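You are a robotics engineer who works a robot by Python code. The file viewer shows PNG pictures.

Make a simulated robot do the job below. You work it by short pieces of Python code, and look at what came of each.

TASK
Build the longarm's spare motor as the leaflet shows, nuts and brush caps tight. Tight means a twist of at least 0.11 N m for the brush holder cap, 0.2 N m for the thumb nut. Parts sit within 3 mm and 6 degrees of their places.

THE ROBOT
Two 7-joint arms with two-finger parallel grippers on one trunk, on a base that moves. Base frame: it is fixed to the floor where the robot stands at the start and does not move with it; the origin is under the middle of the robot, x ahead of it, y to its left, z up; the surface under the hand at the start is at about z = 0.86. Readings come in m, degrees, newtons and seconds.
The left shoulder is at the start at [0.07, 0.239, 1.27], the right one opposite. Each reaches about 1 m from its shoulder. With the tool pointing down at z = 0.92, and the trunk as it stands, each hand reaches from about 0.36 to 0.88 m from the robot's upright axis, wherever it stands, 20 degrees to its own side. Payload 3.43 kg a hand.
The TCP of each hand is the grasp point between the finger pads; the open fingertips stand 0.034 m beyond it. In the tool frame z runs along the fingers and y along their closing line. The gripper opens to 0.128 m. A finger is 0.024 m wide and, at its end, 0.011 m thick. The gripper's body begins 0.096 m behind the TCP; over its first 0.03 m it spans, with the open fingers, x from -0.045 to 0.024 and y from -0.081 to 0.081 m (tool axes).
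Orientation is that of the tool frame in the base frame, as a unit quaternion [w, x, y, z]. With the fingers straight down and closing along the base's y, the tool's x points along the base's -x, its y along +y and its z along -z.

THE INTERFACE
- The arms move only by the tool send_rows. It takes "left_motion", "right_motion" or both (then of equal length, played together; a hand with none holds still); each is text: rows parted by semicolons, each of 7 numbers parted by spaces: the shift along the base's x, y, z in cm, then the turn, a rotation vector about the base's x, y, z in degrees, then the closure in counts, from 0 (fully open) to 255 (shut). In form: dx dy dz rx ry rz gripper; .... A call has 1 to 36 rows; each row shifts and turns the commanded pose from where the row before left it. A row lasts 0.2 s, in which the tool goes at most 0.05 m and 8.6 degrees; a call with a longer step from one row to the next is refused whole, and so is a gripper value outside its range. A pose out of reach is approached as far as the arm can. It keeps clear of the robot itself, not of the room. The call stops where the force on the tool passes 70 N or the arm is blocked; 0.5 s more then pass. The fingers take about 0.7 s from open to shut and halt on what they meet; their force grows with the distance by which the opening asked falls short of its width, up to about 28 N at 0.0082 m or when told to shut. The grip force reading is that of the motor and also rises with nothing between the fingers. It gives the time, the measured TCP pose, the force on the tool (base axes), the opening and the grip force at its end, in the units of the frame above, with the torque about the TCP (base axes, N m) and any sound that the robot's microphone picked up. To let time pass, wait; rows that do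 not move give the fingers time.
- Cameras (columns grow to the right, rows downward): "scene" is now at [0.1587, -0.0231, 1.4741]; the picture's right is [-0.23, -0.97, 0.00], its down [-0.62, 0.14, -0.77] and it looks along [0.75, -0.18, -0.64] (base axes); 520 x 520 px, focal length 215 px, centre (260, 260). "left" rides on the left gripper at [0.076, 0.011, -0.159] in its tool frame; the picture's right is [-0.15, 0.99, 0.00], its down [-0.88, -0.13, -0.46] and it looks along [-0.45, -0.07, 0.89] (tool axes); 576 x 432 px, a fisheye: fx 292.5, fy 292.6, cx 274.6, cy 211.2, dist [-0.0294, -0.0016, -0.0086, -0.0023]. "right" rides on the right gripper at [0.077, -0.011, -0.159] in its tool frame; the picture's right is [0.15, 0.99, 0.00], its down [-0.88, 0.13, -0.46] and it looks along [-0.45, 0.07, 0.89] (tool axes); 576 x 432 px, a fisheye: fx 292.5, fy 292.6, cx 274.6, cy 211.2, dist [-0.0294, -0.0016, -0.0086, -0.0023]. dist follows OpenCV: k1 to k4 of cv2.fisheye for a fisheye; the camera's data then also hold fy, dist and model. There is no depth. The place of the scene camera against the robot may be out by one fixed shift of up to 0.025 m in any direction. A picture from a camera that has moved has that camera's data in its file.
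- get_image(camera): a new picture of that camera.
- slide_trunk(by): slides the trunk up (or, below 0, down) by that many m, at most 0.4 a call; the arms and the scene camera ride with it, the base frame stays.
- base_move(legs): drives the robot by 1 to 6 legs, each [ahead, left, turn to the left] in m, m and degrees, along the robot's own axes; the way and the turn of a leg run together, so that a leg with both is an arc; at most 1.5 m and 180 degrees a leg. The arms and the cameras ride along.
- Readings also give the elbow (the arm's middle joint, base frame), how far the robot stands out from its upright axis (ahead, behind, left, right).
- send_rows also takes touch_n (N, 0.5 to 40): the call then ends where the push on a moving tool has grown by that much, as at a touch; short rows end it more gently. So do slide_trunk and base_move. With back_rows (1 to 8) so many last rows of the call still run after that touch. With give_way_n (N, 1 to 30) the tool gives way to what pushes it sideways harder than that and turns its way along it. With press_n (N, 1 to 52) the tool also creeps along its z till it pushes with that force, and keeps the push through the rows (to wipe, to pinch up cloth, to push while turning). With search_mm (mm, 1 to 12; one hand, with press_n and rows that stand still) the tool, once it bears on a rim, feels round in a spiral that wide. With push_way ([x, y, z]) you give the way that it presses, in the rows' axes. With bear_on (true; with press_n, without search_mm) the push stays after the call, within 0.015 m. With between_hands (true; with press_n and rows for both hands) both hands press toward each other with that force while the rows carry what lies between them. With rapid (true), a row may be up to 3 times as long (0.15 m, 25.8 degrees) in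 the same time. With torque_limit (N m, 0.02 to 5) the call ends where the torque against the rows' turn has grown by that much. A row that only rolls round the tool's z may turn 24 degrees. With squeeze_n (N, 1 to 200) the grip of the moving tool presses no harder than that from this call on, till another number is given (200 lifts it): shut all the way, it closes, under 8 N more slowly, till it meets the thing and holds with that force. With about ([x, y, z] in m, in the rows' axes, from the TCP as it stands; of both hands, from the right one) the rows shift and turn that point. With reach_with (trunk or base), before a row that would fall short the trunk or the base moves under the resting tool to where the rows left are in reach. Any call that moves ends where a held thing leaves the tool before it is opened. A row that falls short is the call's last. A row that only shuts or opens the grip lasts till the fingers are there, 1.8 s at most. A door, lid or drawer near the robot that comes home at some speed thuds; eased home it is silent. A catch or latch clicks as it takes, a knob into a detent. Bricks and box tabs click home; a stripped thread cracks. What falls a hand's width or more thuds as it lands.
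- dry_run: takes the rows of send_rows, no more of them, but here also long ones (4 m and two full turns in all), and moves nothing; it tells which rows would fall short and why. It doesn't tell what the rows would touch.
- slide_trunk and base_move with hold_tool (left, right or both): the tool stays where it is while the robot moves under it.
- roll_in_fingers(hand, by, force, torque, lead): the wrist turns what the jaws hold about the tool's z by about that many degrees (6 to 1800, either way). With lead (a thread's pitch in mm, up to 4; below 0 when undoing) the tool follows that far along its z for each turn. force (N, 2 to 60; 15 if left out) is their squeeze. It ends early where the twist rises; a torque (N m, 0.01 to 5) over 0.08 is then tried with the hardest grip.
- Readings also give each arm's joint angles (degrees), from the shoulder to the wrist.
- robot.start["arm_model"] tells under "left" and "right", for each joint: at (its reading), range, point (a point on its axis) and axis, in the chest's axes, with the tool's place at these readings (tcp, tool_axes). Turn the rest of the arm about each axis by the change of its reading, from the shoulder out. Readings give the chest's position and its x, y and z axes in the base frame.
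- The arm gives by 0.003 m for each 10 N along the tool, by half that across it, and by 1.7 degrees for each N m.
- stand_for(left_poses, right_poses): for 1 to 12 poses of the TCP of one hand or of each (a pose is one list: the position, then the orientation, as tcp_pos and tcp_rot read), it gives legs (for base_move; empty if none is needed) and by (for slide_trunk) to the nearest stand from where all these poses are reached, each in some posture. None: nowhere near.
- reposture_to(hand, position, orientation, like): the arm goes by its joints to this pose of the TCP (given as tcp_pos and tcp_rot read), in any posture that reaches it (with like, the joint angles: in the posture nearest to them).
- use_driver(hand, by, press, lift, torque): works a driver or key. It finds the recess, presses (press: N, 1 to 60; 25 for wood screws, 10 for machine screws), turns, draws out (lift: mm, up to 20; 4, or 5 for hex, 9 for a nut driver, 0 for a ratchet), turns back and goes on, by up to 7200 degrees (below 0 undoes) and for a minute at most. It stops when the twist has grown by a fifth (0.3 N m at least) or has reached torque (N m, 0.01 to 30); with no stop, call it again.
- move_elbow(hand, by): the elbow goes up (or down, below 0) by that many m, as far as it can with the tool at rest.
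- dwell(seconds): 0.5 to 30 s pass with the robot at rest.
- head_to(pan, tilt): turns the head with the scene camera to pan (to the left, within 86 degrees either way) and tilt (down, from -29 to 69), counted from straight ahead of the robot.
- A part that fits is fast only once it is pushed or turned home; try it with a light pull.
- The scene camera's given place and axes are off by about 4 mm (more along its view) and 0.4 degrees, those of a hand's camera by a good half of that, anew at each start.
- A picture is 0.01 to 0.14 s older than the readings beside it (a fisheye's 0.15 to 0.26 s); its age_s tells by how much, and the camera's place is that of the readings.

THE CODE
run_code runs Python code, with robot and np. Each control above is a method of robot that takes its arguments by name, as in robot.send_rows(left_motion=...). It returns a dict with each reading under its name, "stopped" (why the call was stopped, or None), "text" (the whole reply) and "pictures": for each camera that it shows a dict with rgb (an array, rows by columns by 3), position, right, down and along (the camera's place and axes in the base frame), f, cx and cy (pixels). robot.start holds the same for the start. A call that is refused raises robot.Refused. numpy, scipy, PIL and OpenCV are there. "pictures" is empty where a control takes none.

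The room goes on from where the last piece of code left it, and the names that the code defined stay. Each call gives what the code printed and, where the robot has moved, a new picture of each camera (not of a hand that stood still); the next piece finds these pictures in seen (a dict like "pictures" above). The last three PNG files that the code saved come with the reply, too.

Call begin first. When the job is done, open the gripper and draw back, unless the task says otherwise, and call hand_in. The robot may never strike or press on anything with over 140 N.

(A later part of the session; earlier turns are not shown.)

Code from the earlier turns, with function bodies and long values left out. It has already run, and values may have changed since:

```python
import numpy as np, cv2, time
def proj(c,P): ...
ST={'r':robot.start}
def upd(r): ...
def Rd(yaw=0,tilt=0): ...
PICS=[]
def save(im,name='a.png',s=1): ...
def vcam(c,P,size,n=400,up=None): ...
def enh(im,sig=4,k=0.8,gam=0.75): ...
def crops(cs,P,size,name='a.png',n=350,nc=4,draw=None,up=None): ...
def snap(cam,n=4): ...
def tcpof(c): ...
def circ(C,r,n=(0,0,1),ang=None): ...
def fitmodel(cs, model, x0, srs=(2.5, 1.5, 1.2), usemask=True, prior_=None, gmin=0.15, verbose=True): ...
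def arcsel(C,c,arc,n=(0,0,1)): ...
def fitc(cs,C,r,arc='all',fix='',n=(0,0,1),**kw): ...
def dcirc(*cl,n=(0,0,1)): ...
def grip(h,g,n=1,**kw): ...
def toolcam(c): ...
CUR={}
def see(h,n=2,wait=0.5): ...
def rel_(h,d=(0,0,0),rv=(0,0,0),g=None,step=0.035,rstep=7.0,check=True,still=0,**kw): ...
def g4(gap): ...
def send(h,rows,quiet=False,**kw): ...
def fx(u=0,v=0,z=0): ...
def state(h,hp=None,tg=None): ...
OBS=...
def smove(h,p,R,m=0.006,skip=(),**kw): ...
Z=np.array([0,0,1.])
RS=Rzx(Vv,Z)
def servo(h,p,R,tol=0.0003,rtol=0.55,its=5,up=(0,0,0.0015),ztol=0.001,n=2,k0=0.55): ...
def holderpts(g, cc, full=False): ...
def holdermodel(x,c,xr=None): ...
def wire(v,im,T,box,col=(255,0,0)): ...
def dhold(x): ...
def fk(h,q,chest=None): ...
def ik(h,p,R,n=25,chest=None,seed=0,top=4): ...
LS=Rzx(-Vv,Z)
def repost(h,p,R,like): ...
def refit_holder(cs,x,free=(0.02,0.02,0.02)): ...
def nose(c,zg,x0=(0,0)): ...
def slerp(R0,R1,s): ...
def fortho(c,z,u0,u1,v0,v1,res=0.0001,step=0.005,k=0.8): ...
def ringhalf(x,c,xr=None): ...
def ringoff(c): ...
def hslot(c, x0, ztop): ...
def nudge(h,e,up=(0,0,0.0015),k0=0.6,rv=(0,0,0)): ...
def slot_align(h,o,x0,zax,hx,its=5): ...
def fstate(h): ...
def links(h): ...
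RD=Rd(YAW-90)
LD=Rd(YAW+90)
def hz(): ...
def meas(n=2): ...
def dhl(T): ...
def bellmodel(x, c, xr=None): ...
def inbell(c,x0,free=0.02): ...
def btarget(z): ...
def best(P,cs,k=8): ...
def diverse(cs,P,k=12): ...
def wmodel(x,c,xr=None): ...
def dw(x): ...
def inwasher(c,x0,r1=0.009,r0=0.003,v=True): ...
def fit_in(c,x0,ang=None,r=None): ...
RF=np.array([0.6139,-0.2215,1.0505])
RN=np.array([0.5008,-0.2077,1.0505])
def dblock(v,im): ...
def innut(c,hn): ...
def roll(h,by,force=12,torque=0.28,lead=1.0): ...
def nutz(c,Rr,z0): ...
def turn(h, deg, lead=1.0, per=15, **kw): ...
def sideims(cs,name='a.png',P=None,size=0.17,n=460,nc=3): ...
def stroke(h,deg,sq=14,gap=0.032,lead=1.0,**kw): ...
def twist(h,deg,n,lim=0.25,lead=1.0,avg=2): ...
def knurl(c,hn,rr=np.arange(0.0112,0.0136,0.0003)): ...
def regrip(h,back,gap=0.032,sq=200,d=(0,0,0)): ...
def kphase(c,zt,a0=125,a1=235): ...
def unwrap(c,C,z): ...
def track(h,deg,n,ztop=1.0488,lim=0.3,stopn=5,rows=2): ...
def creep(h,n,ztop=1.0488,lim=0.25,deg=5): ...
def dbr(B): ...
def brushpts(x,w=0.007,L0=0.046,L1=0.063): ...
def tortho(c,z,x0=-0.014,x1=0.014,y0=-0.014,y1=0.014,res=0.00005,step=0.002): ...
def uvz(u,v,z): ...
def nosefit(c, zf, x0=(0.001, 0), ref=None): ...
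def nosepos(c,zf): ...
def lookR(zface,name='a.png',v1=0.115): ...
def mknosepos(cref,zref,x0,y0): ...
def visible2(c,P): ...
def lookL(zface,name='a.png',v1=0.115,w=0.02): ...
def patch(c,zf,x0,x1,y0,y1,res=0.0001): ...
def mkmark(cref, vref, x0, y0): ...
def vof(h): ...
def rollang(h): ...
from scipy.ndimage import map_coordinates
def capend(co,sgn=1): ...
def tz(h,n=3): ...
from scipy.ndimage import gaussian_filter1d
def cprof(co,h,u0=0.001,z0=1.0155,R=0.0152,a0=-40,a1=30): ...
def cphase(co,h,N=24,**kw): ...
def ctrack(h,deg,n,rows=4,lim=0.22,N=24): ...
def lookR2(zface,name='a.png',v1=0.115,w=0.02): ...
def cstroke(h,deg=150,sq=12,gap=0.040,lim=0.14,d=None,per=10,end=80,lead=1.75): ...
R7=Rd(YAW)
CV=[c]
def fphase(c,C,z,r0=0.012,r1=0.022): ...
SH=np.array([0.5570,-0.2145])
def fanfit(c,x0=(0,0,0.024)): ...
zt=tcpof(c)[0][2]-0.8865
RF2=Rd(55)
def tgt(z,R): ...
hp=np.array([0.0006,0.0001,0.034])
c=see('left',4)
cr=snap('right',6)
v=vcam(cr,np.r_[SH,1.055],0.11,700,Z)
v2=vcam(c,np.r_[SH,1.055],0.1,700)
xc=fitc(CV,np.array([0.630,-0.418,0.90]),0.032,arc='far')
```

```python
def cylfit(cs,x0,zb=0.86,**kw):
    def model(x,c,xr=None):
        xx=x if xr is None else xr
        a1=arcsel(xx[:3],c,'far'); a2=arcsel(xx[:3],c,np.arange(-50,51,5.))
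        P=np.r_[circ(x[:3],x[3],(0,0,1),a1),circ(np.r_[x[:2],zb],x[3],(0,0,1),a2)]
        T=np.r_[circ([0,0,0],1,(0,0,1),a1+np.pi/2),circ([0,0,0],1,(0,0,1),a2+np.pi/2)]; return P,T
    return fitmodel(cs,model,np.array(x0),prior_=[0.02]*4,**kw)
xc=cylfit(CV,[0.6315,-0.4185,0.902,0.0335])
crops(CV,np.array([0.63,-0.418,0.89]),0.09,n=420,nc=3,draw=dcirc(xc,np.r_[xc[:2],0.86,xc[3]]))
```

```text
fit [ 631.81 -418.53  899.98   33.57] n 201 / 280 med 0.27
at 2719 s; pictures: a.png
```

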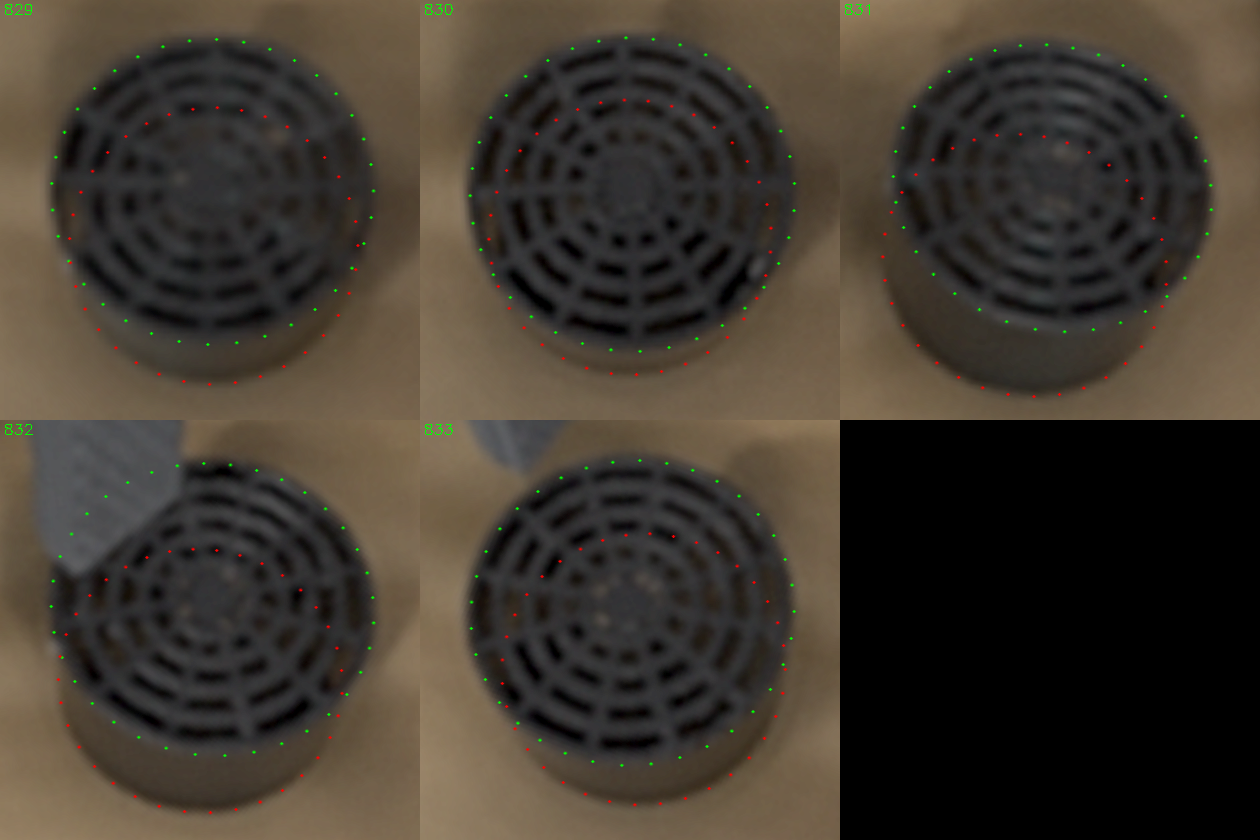

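```python
CO=xc[:3].copy(); OBS['cover']=('c',CO[:2],0.034,0.85,0.901); CUR.pop('right',None)
smove('right',fx(0,-0.17,1.08),RS,quiet=True)
smove('right',np.array([0.58,-0.41,1.08]),RD,quiet=True,g=g4(0.085))
smove('right',np.r_[CO[:2],1.0],R7,quiet=True)
smove('right',np.r_[CO[:2],0.945],R7,quiet=True)
c=servo('right',np.r_[CO[:2],0.945],R7,n=3)
x=cylfit([c],xc,usemask=True)
print(ST['r']['right_joint angles'])
crops([c],np.array([0.63,-0.418,0.89]),0.11,n=700,nc=1,draw=dcirc(xc,np.r_[xc[:2],0.86,xc[3]]))
```

```text
servo 891 28 [-0.54  1.55  2.17] [-0.18  0.49 -0.43]
  servo 892 26 [-0.07 -0.4   0.51] [-0.35 -0.02 -0.39]
  servo 893 28 [-0.49 -0.53 -0.  ] [-0.34 -0.02 -0.39]
  servo 894 29 [-0.63 -0.09  1.13] [ 0.09 -0.24  0.09]
  servo 895 26 [-0.79  0.81 -0.17] [ 0.12 -0.22  0.1 ]
  servo 896 28 [ 0.12  0.16 -0.16] [ 0.06 -0.18  0.1 ]
fit [ 631.26 -418.61  904.99   32.92] n 56 / 56 med 0.2
[69.2, 55.0, -71.4, 90.0, -101.9, 91.3, -140.0]
at 2735 s; pictures: scene, right, a.png
```

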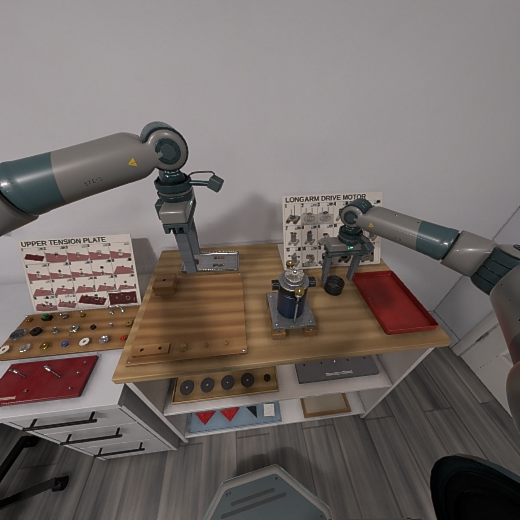

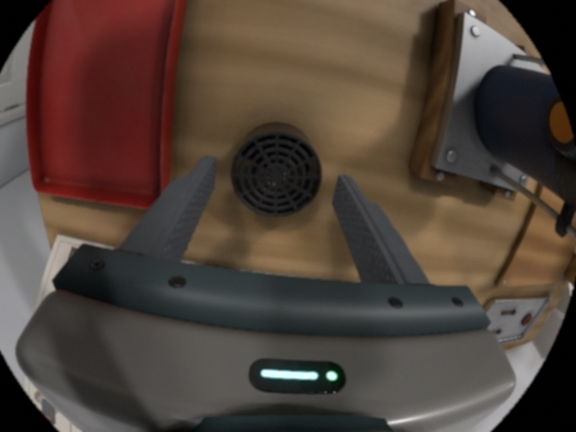

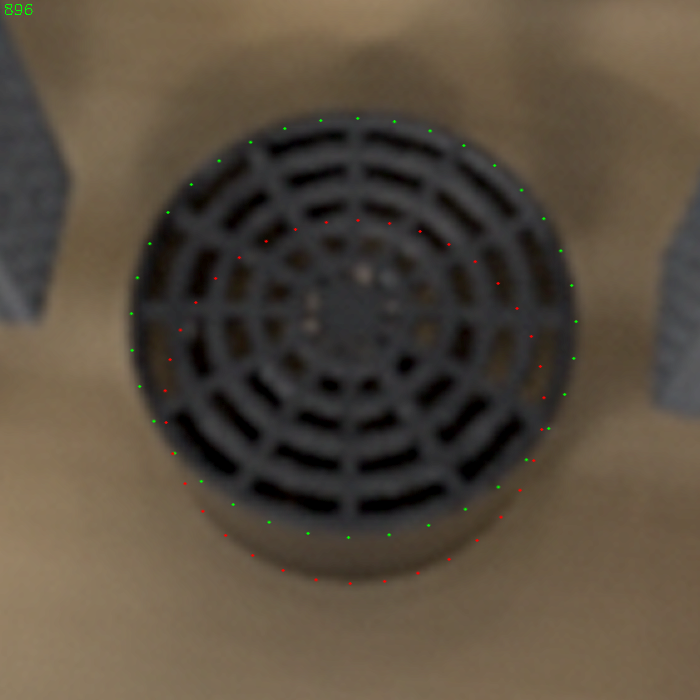

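```python
rel_('right',(0,0,-0.038),step=0.008,touch_n=3)
c=see('right',4); print(tcpof(c)[0],c['nloc'])
zc=tcpof(c)[0][2]-0.902
grip('right',255,2,squeeze_n=14); fstate('right')
def covfit(c,x0):
    return fit_in(c,np.array(x0),ang=np.r_[np.arange(125,236,4.),np.arange(-55,56,4.)])
c=snap('right',4); ims=[tortho(c,zc,-0.042,0.042,-0.042,0.042,res=0.084/700,step=0.005)]
send('right',[[0,0,0.1,0,0,0,255]]*5+[[0,0,0.3,0,0,0,255]]*6,quiet=True); fstate('right')
c=snap('right',4); ims.append(tortho(c,zc,-0.042,0.042,-0.042,0.042,res=0.084/700,step=0.005)); print(zc)
save(np.hstack(ims),'a.png')
```

```text
right t=2736.6 p=[ 0.6309 -0.4186  0.9072] F=[-0.2 -0.4  0.1] T=[ 0.02 -0.03 -0.01] gap=0.0848 gf=0.1 stop=None
[ 0.6314 -0.419   0.907 ] 8
right t=2738.6 p=[ 0.6311 -0.4189  0.9069] F=[-1.1  0.   0.2] T=[-0.04 -0.04 -0.01] gap=0.0669 gf=12.6 stop=None
  uvz [  98.4 -194.   906.8] F uvz [0.3 0.1 0.6] T [0.03, -0.02, 0.04] gap 0.0669 gf 12.9
  uvz [  99.5 -192.5  929.7] F uvz [ 0.2 -0.3  0. ] T [0.0, 0.0, 0.01] gap 0.0669 gf 12.9
0.005040617943439463
at 2743 s; pictures: scene, right, a.png
```

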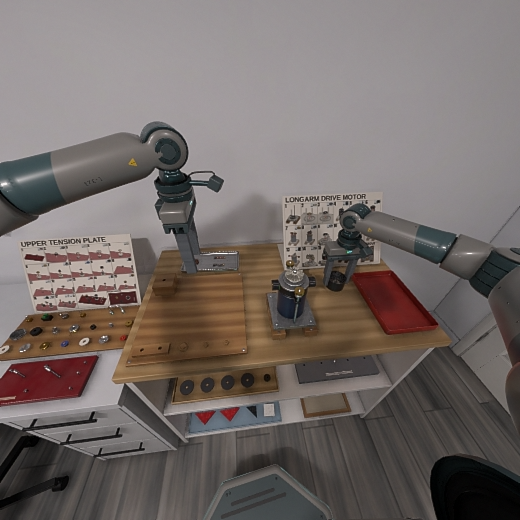

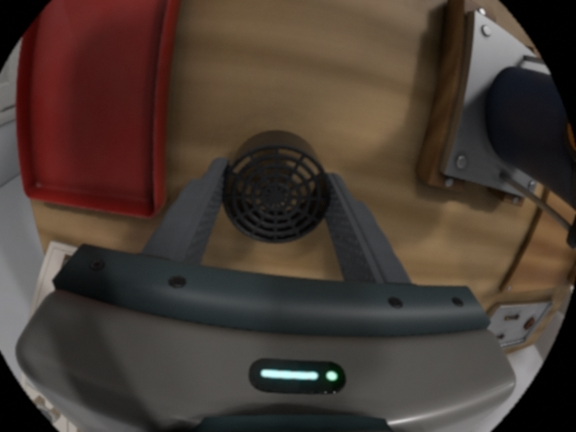

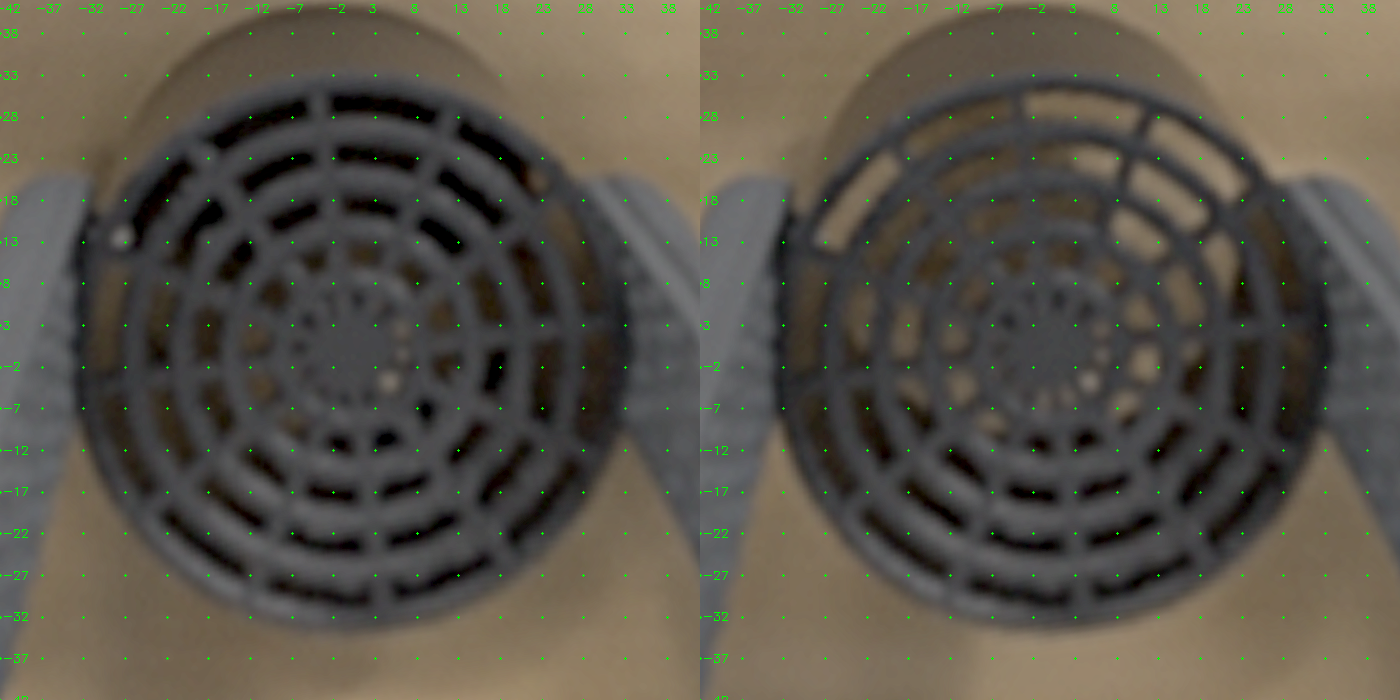

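```python
def covin(c):
    a=fit_in(c,np.array([0,0,zc,0.0333]),ang=np.arange(110,251,3.))
    tc=toolcam(c)
    def model(x,cc,xr=None):
        a1=np.radians(np.arange(105,256,3.)); a2=np.radians(np.arange(-50,51,3.))
        P=np.r_[np.c_[x[0]+x[2]*np.cos(a1),x[1]+x[2]*np.sin(a1),0*a1+zc],np.c_[x[0]+x[2]*np.cos(a2),x[1]+x[2]*np.sin(a2),0*a2+zc+0.042]]
        A=np.r_[a1,a2]; return P,np.c_[-np.sin(A),np.cos(A),0*A]
    return fitmodel([tc],model,np.array([0,0,0.0333]),prior_=[0.02]*3,usemask=False,srs=(2,1.5,1.2))
hc=covin(c)
send('right',[[0,0,1.5,0,0,0,255],[0,0,-1.5,0,0,0,255],[0,0,1.5,0,0,0,255],[1.5,0,-1.0,0,0,0,255],[-1.5,0,0,0,0,0,255],[0,0,-0.5,0,0,0,255]],quiet=True)
upd(robot.dwell(seconds=0.6)); c=snap('right',4); hc=covin(c)
OBS.pop('cover'); CUR.pop('left',None); CUR.pop('right',None)
smove('left',fx(0,0.17,1.08),LD,quiet=True)
smove('left',fx(0,0.125,0.995),LS,quiet=True,g=g4(0.1))
smove('right',np.r_[CO[:2],1.15],R7,quiet=True,step=0.02)
smove('right',np.r_[SH,1.15],R7,quiet=True,step=0.02)
c=see('right',4); hc=covin(c); print(tcpof(c)[0],c['nloc'],ST['r']['right_joint angles'])
cl=snap('left',6)
v=vcam(cl,np.r_[SH,1.085],0.16,800,Z); save(enh(v['rgb'],sig=6),'a.png')
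```

```text
fit [-0.94 -0.23  5.04 33.08] n 46 / 47 med 0.17
fit [-0.13 -0.08 33.63] n 83 / 85 med 0.16
fit [-0.97 -0.28  5.04 33.05] n 47 / 47 med 0.24
fit [-0.14 -0.08 33.65] n 85 / 85 med 0.16
fit [-0.52 -0.16  5.04 33.33] n 47 / 47 med 0.08
fit [-0.23 -0.08 33.56] n 85 / 85 med 0.14
[ 0.5573 -0.2145  1.1496] 185 [98.1, 43.3, -82.2, 110.4, -79.9, 100.3, -104.4]
at 2758 s; pictures: scene, right, left, a.png
```

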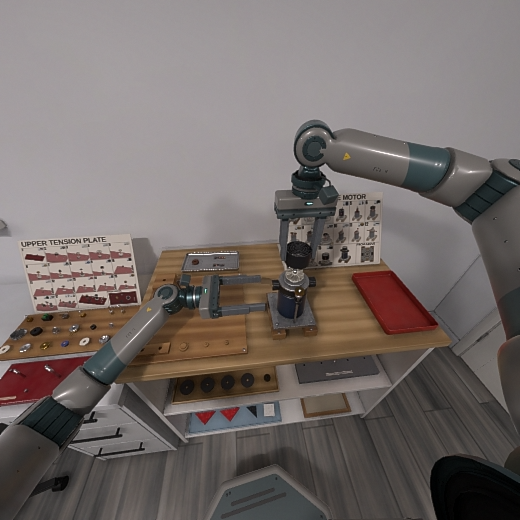

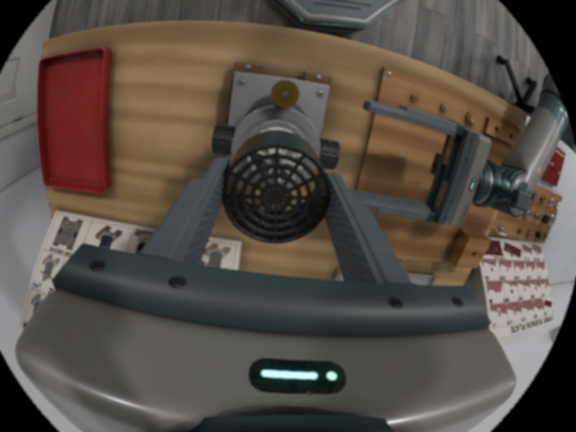

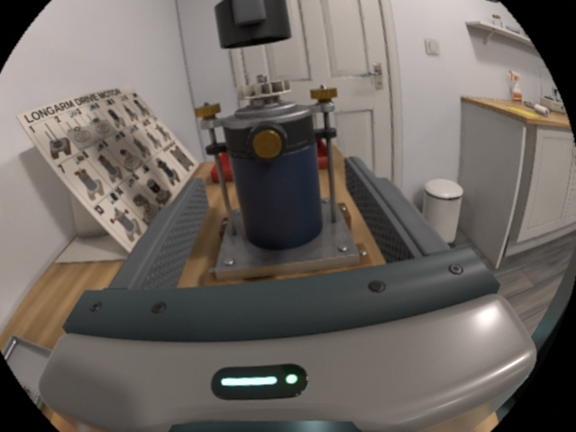

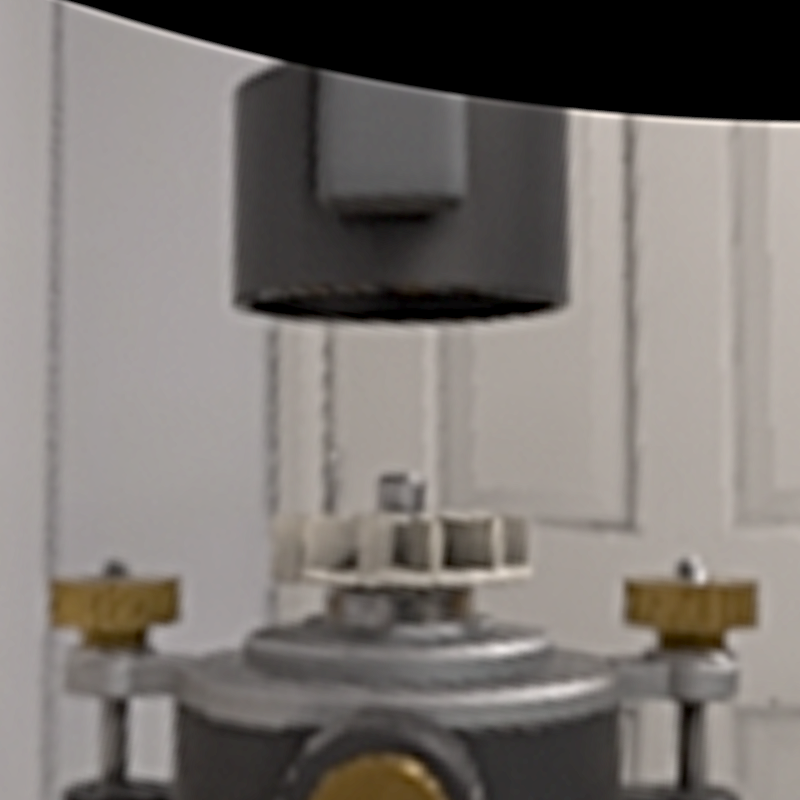

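```python
BC=np.array([0.5571,-0.2144]); hpc=np.array([-0.0002,-0.0001,0.047])
def tgc(z): return np.r_[BC,z]-R7@np.r_[hpc[:2],0]
smove('right',tgc(1.12),R7,quiet=True,step=0.01)
c=servo('right',tgc(1.12),R7,its=2,tol=0.0006)
rel_('right',(0,0,-0.030),step=0.004,touch_n=3)
c=servo('right',tgc(1.0895),R7,n=3,tol=0.00025)
hc=covin(c)
cl=snap('left',6)
v=vcam(cl,np.r_[SH,1.055],0.14,800,Z); save(enh(v['rgb'],sig=6),'a.png')
```

```text
servo 903 187 [ 0.63  0.58 -0.41] [ 0.02  0.27 -0.26]
  servo 904 186 [ 0.22  0.06 -0.85] [ 0.02  0.28 -0.27]
right t=2762.3 p=[ 0.5564 -0.2142  1.0906] F=[ 0.   0.  -0.6] T=[0. 0. 0.] gap=0.0669 gf=12.7 stop=None
  servo 905 172 [ 0.29 -0.55 -0.95] [ 0.06  0.26 -0.29]
  servo 906 173 [-0.24 -1.18 -0.16] [ 0.11  0.25 -0.28]
  servo 907 175 [ 0.2   0.39 -0.48] [ 0.03  0.22 -0.26]
  servo 908 178 [-0.07  0.43  0.52] [ 0.08  0.26 -0.25]
  servo 909 176 [-0.5   0.2  -0.27] [ 0.01  0.25 -0.28]
  servo 910 172 [ 0.37  0.38 -0.9 ] [ 0.07  0.25 -0.24]
fit [-0.94 -0.18  5.04 33.08] n 47 / 47 med 0.14
fit [-0.11 -0.08 33.71] n 84 / 85 med 0.18
at 2769 s; pictures: scene, right, a.png
```

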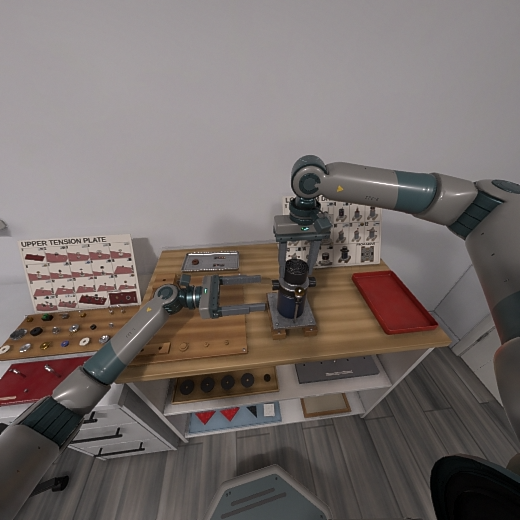

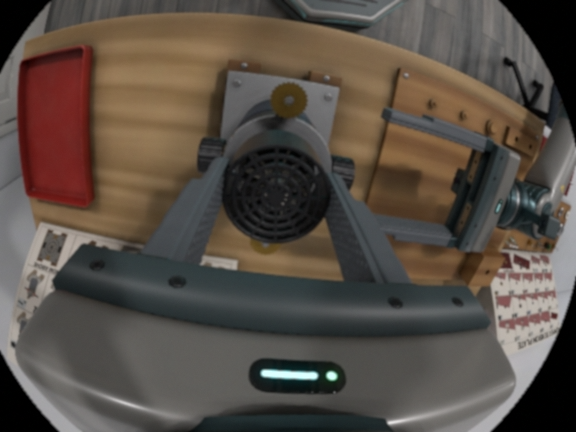

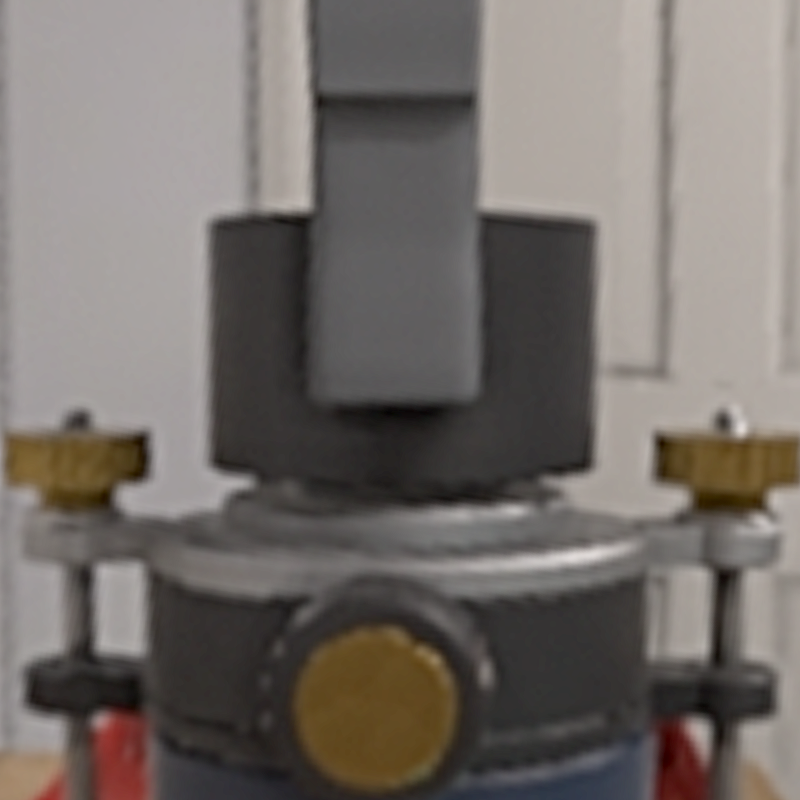

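```python
r=send('right',[[0,0,-0.08,0,0,0,255]]*16,touch_n=3); c=state('right',hpc,np.r_[BC,1.033])
hc=covin(c)
cl=snap('left',6)
v=vcam(cl,np.r_[SH,1.055],0.14,800,Z); save(enh(v['rgb'],sig=6),'a.png')
```

```text
right t=2772.6 p=[ 0.5573 -0.214   1.0799] F=[4.7 2.1 1.6] T=[-0.04  0.03  0.01] gap=0.0669 gf=13.0 stop=stopped in row 16 (right hand): the force on the tool changed by as much as was asked; the commanded pose
   ! heard: snap
state 912 p=[ 557.67 -214.13 1079.76] rd=[ 557.3 -214.  1079.9] F=[4.1 1.2 0.4] T=[0.0, 0.06, 0.0] gap=0.0669 part-tgt=[ 0.89  0.12 -0.24]
fit [-0.94 -0.17  5.04 33.11] n 45 / 47 med 0.16
fit [-0.05 -0.07 33.75] n 82 / 85 med 0.2
at 2773 s; pictures: scene, right, left, a.png
```

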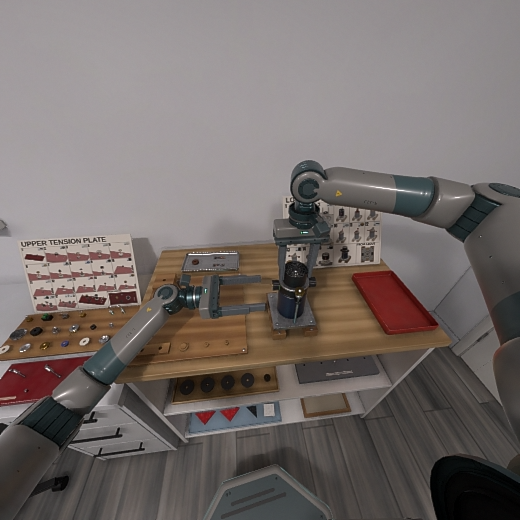

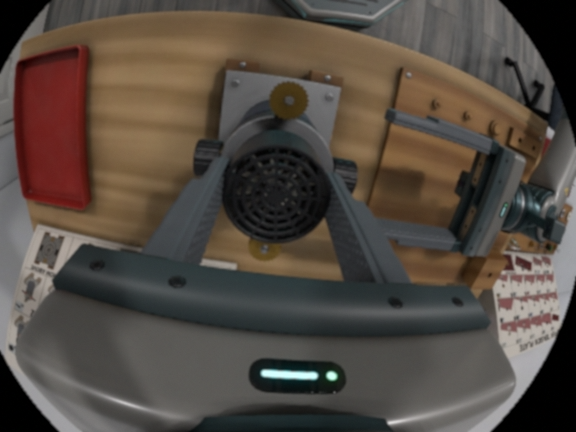

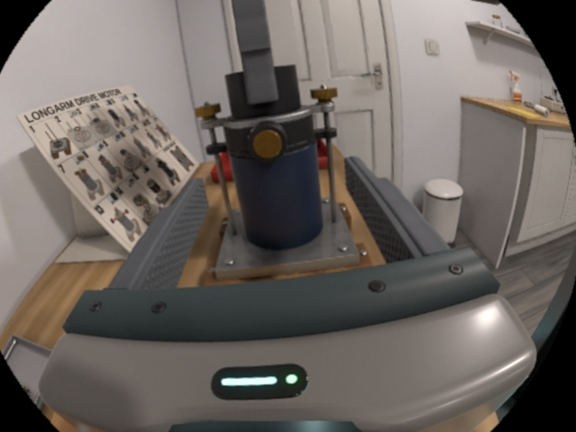

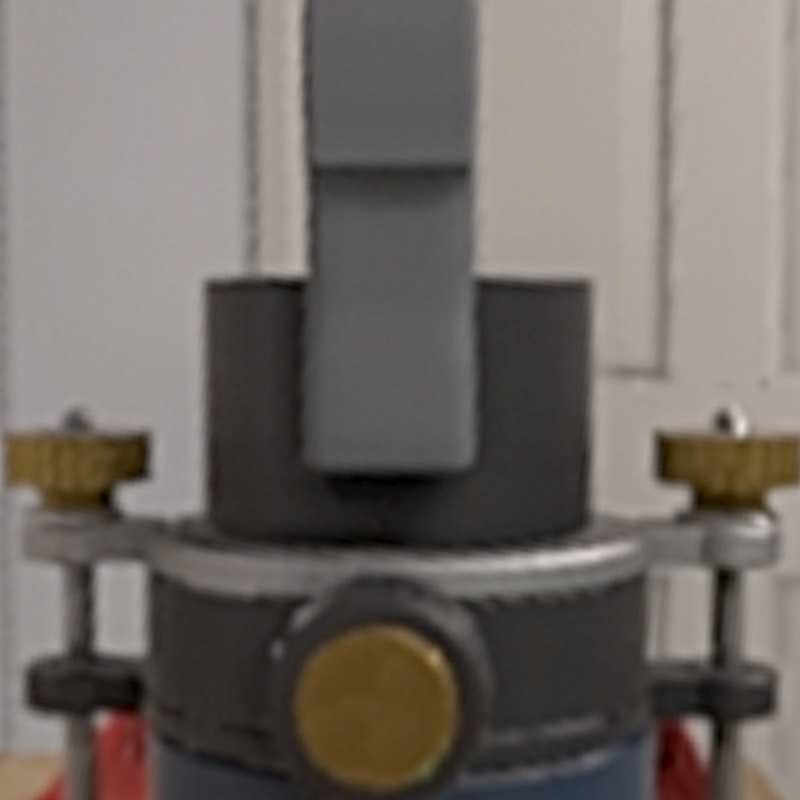

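```python
send('right',[[0.06,0.02,0,0,0,0,255]],quiet=True); state('right',hpc,np.r_[BC,1.033])
for i in range(4):
    send('right',[[0,0,-0.04,0,0,0,255]]*2,quiet=True); c=state('right',hpc,np.r_[BC,1.033])
    if ST['r']['right_mean force'][2]>6: break
for i in range(8):
    send('right',[[0,0,0.04,0,0,0,255]]*2,quiet=True); c=state('right',hpc,np.r_[BC,1.033])
    if ST['r']['right_mean force'][2]<-2.0: break
send('right',[[0,0,-0.04,0,0,0,255]]*3,quiet=True); c=state('right',hpc,np.r_[BC,1.033])
hc=covin(c)
```

```text
state 914 p=[ 557.66 -214.12 1079.73] rd=[ 557.3 -214.  1079.9] F=[3.2 0.9 0.4] T=[-0.03, 0.05, -0.01] gap=0.0669 part-tgt=[ 0.88  0.12 -0.27]
state 915 p=[ 557.66 -214.14 1079.78] rd=[ 557.3 -214.  1079.9] F=[3.  0.7 2.5] T=[0.0, 0.06, 0.0] gap=0.0669 part-tgt=[ 0.88  0.1  -0.22]
state 916 p=[ 557.65 -214.14 1079.75] rd=[ 557.3 -214.  1079.9] F=[2.9 0.1 5.2] T=[-0.02, 0.05, -0.02] gap=0.0669 part-tgt=[ 0.88  0.11 -0.25]
state 917 p=[ 557.54 -214.13 1079.75] rd=[ 557.2 -214.  1079.9] F=[2.7 0.1 6.9] T=[-0.03, 0.08, 0.0] gap=0.0669 part-tgt=[ 0.81  0.11 -0.25]
state 918 p=[ 557.5  -214.13 1079.73] rd=[ 557.2 -214.  1079.9] F=[2.9 0.3 5.2] T=[-0.04, 0.05, -0.01] gap=0.0669 part-tgt=[ 0.77  0.12 -0.27]
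state 919 p=[ 557.52 -214.13 1079.75] rd=[ 557.2 -214.  1079.9] F=[2.8 0.4 3. ] T=[-0.04, 0.02, -0.03] gap=0.0669 part-tgt=[ 0.79  0.12 -0.25]
state 920 p=[ 557.52 -214.12 1079.74] rd=[ 557.2 -214.  1079.9] F=[2.9 0.6 3. ] T=[-0.03, 0.03, -0.01] gap=0.0669 part-tgt=[ 0.79  0.13 -0.26]
state 921 p=[ 557.59 -214.14 1079.77] rd=[ 557.3 -214.  1079.9] F=[-0.1  0.9  0.5] T=[0.0, 0.02, -0.05] gap=0.0669 part-tgt=[ 0.81  0.12 -0.23]
state 922 p=[ 557.62 -214.14 1079.78] rd=[ 557.3 -214.  1079.9] F=[-0.9  1.7 -2.8] T=[-0.01, 0.01, -0.06] gap=0.0669 part-tgt=[ 0.83  0.12 -0.22]
state 923 p=[ 557.63 -214.15 1079.75] rd=[ 557.3 -214.  1079.9] F=[-1.   1.5 -0.5] T=[0.03, 0.05, -0.03] gap=0.0669 part-tgt=[ 0.85  0.11 -0.25]
fit [-0.99 -0.19  5.04 33.06] n 46 / 47 med 0.14
fit [-0.05 -0.09 33.74] n 82 / 85 med 0.16
at 2787 s; pictures: scene
```

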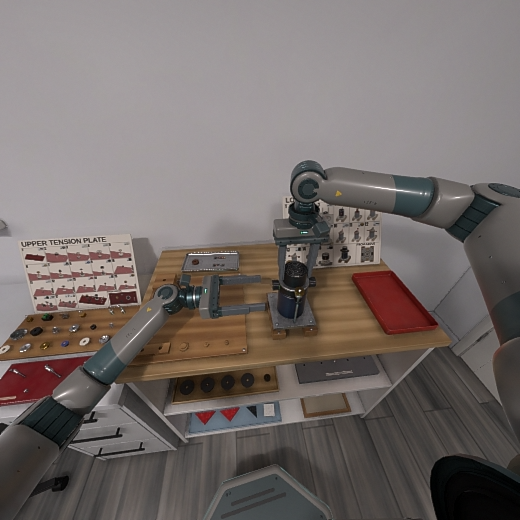

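```python
grip('right',g4(0.082),3,quiet=True); fstate('right')
rel_('right',(0,0,0.06),step=0.012)
OBS['coverM']=('c',BC,0.034,1.03,1.076)
c=see('right',5); cl=snap('left',6)
x=cylfit([c],[0.5575,-0.2144,1.075,0.0335],zb=1.033,usemask=False)
v=vcam(cl,np.r_[SH,0.99],0.24,800,Z); v2=vcam(c,np.r_[SH,1.04],0.17,800)
save(np.hstack([enh(v['rgb'],sig=4),enh(v2['rgb'],sig=5)]),'a.png')
```

```text
uvz [   0.2   -0.6 1079.6] F uvz [-0.3 -0.1 -0. ] T [0.02, -0.02, 0.01] gap 0.0815 gf 0.0
right t=2790.1 p=[ 0.5573 -0.215   1.1409] F=[-0.4  0.2  1. ] T=[-0.02  0.01 -0.01] gap=0.0815 gf=0.0 stop=None
fit [ 556.31 -214.63 1079.88   32.64] n 56 / 56 med 0.19
at 2791 s; pictures: scene, right, a.png
```

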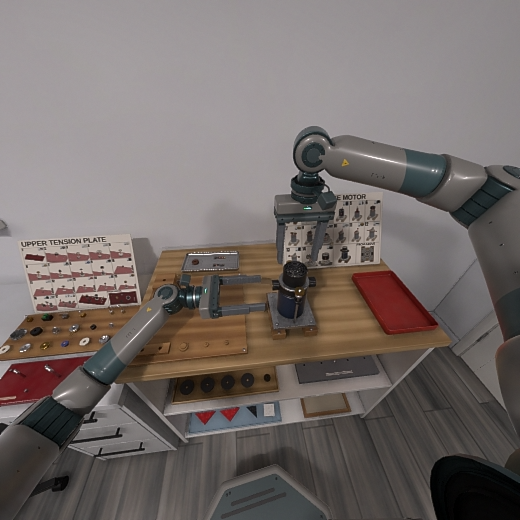

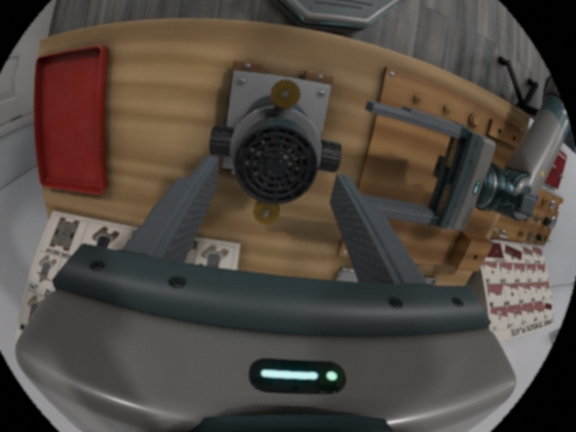

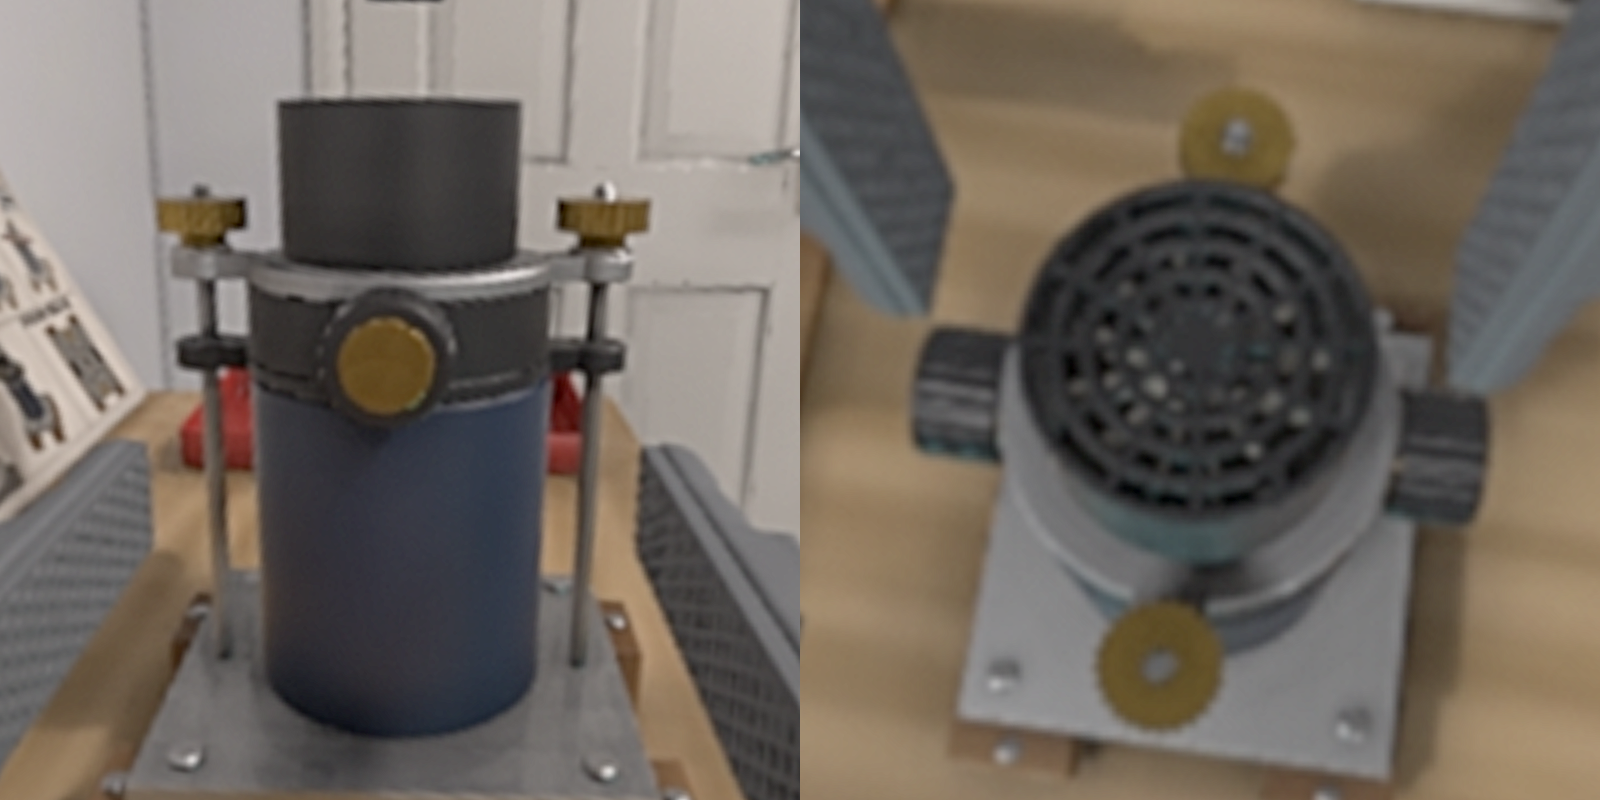

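```python
CUR.pop('right',None); CUR.pop('left',None)
smove('left',fx(0,0.19,1.10),LS,quiet=True)
smove('left',np.array([0.56,0.25,1.15]),LD,quiet=True,g=0)
smove('right',fx(0,-0.012,1.15),RD,quiet=True,g=0)
smove('right',fx(0,-0.012,1.10),RD,quiet=True)
cN=see('right',6)
def wphase(c,C,z=1.0488):
    x=fitc([c],np.r_[C[:2],z],0.0127,fix='z',usemask=False,verbose=False)
    d=c['position'][:2]-x[:2]; a0=np.degrees(np.arctan2(d[1],d[0]))+180
    a=np.radians(np.arange(a0-60,a0+60,1.)); rr=np.arange(0.0108,0.0144,0.0002)
    P=np.zeros((len(rr),len(a),3)); P[...,0]=x[0]+rr[:,None]*np.cos(a); P[...,1]=x[1]+rr[:,None]*np.sin(a); P[...,2]=z
    u=proj(c,P); g=np.log(c['rgb'].astype(np.float32)+8); S=map_coordinates(g[...,2],[u[...,1],u[...,0]],order=3).mean(0); S=-(S-gaussian_filter1d(S,7,mode='nearest'))
    zz=(S*np.hanning(len(a))*np.exp(-24j*a)).sum(); return round(float(np.degrees(-np.angle(zz))/24),1),round(float(abs(zz)),2)
old=[c for c in PICS[640:] if c.get('nloc',0)>80 and np.linalg.norm(c['position']-cN['position'])<0.012]
print(RN,RF)
for c in old[::max(1,len(old)//8)]+[cN]: print(c['idx'],wphase(c,RN),wphase(c,RF))
L=[c for c in PICS[:30] if 'dist' in c and visible2(c,np.array([0.77,-0.52,0.915]))]
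crops(L[-4:],np.array([0.77,-0.51,0.915]),0.17,n=480,nc=4,up=np.array([0,0,1.]))
```

```text
[ 0.5008 -0.2077  1.0505] [ 0.6139 -0.2215  1.0505]
680 (-0.8, 1.01) (-0.2, 0.54)
688 (1.0, 1.14) (2.5, 0.5)
696 (-1.0, 1.1) (-0.4, 0.68)
733 (0.3, 0.8) (0.2, 0.41)
741 (0.2, 0.82) (0.2, 0.63)
749 (0.3, 0.88) (1.0, 0.5)
757 (0.7, 0.89) (0.2, 0.43)
762 (1.2, 0.83) (0.3, 0.5)
772 (0.7, 0.88) (1.0, 0.43)
926 (1.9, 0.74) (0.8, 0.53)
at 2802 s; pictures: scene, right, left, a.png
```

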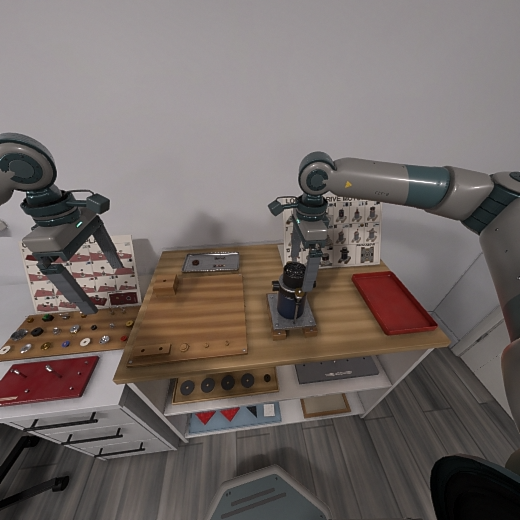

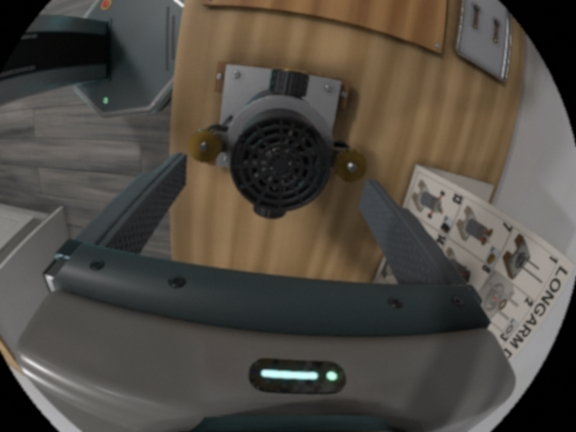

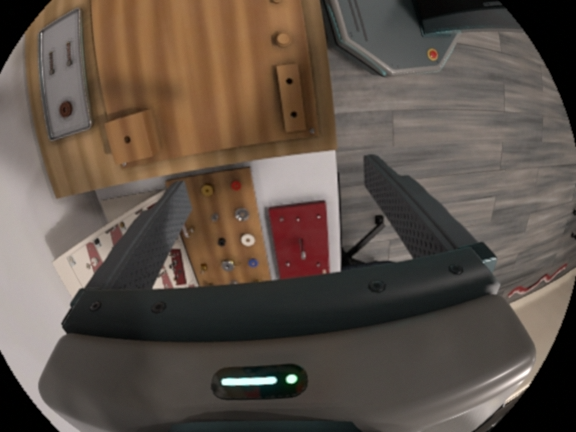

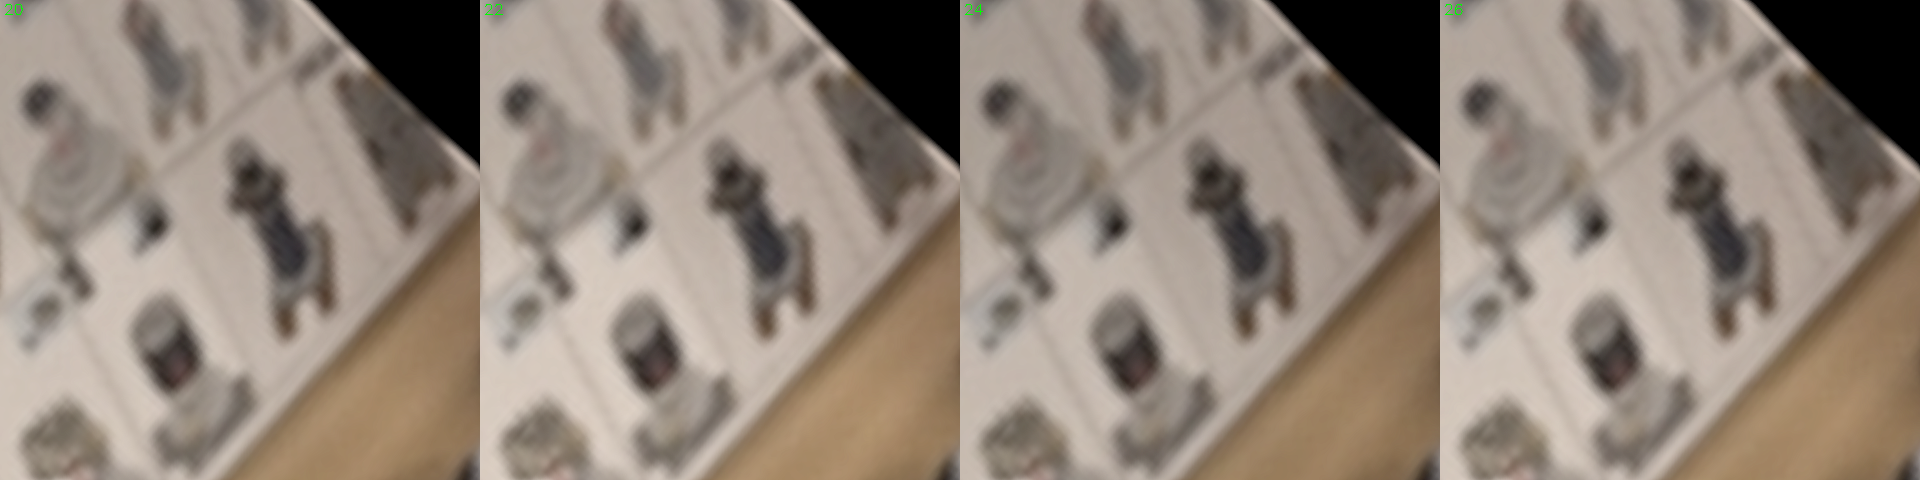

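```python
smove('right',fx(0,-0.012,1.17),RD,quiet=True)
smove('right',np.array([0.47,-0.45,1.18]),Rd(-50),quiet=True,g=0)
r=upd(robot.dwell(seconds=2)); print(r['left_finger_gap'],r['right_finger_gap'],r['left_tcp_pos'],r['right_tcp_pos'],[l for l in r['text'].split('\n') if 'heard' in l])
im=np.mean([robot.get_image(camera='scene')['pictures']['scene']['rgb'].astype(np.float32) for i in range(5)],0).astype(np.uint8)
save(cv2.resize(im[180:400,100:460],None,fx=4,fy=4,interpolation=cv2.INTER_CUBIC),'a.png')
```

```text
0.1278 0.1279 [0.5585, 0.2487, 1.1523] [0.4714, -0.4494, 1.1806] []
at 2808 s; pictures: scene, right, a.png
```

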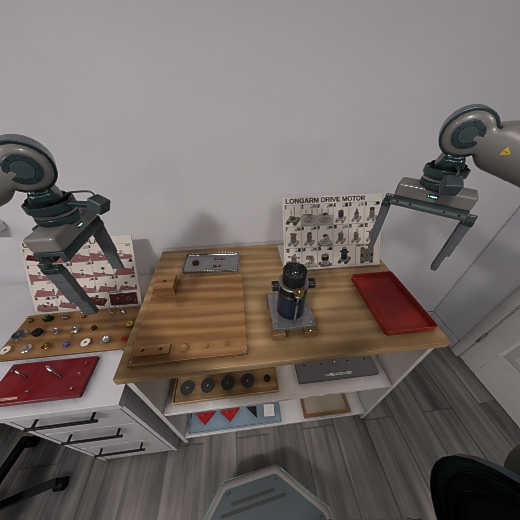

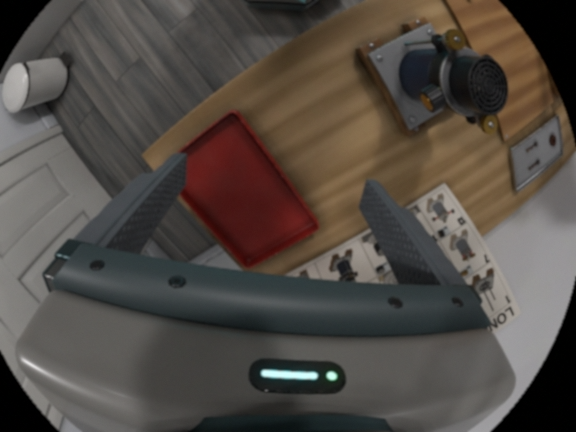

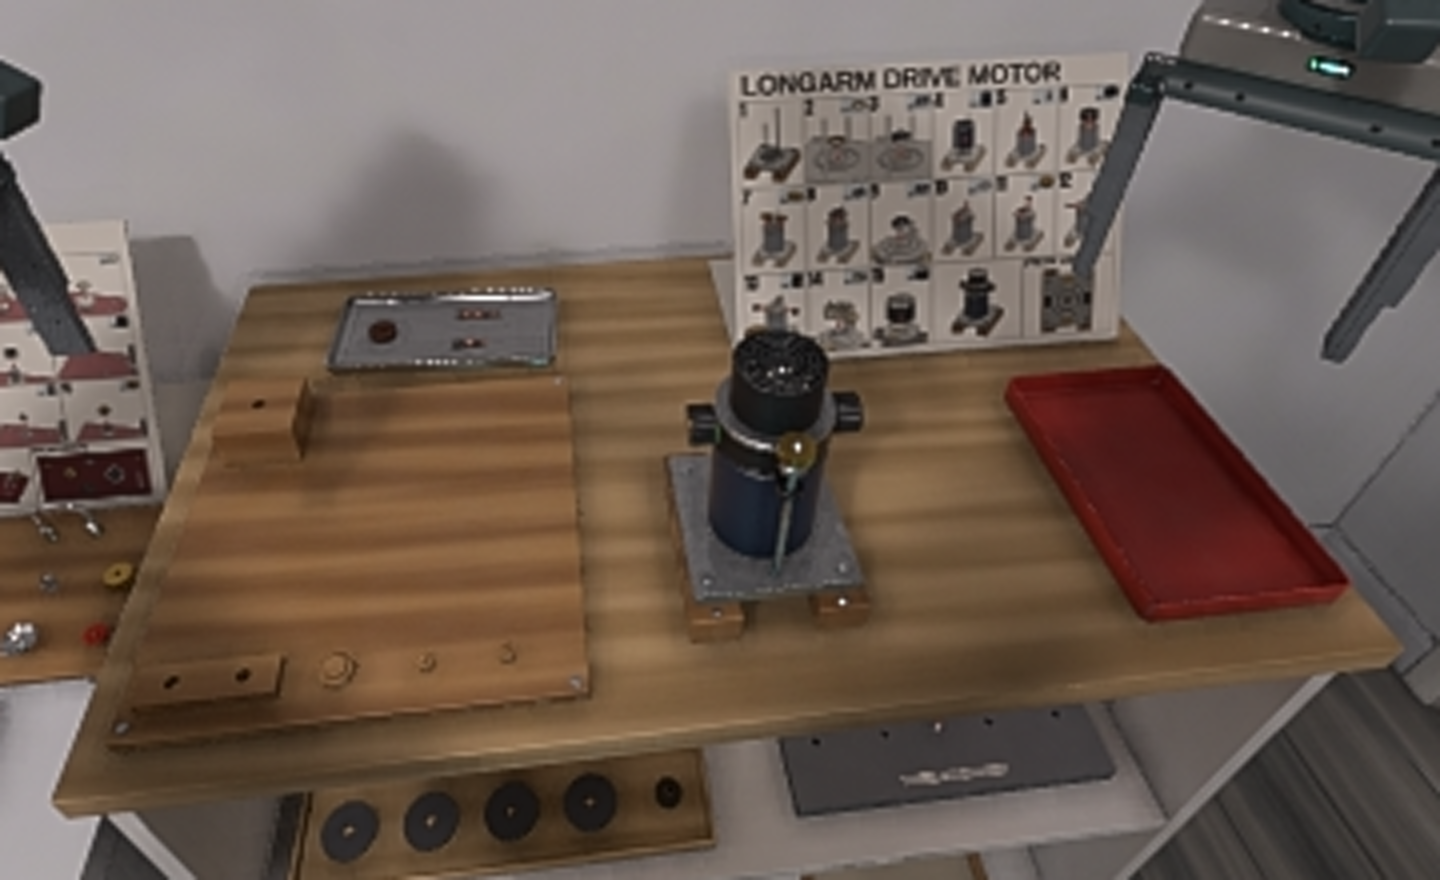

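Request:
hand_in()

```text
Handed in.
```

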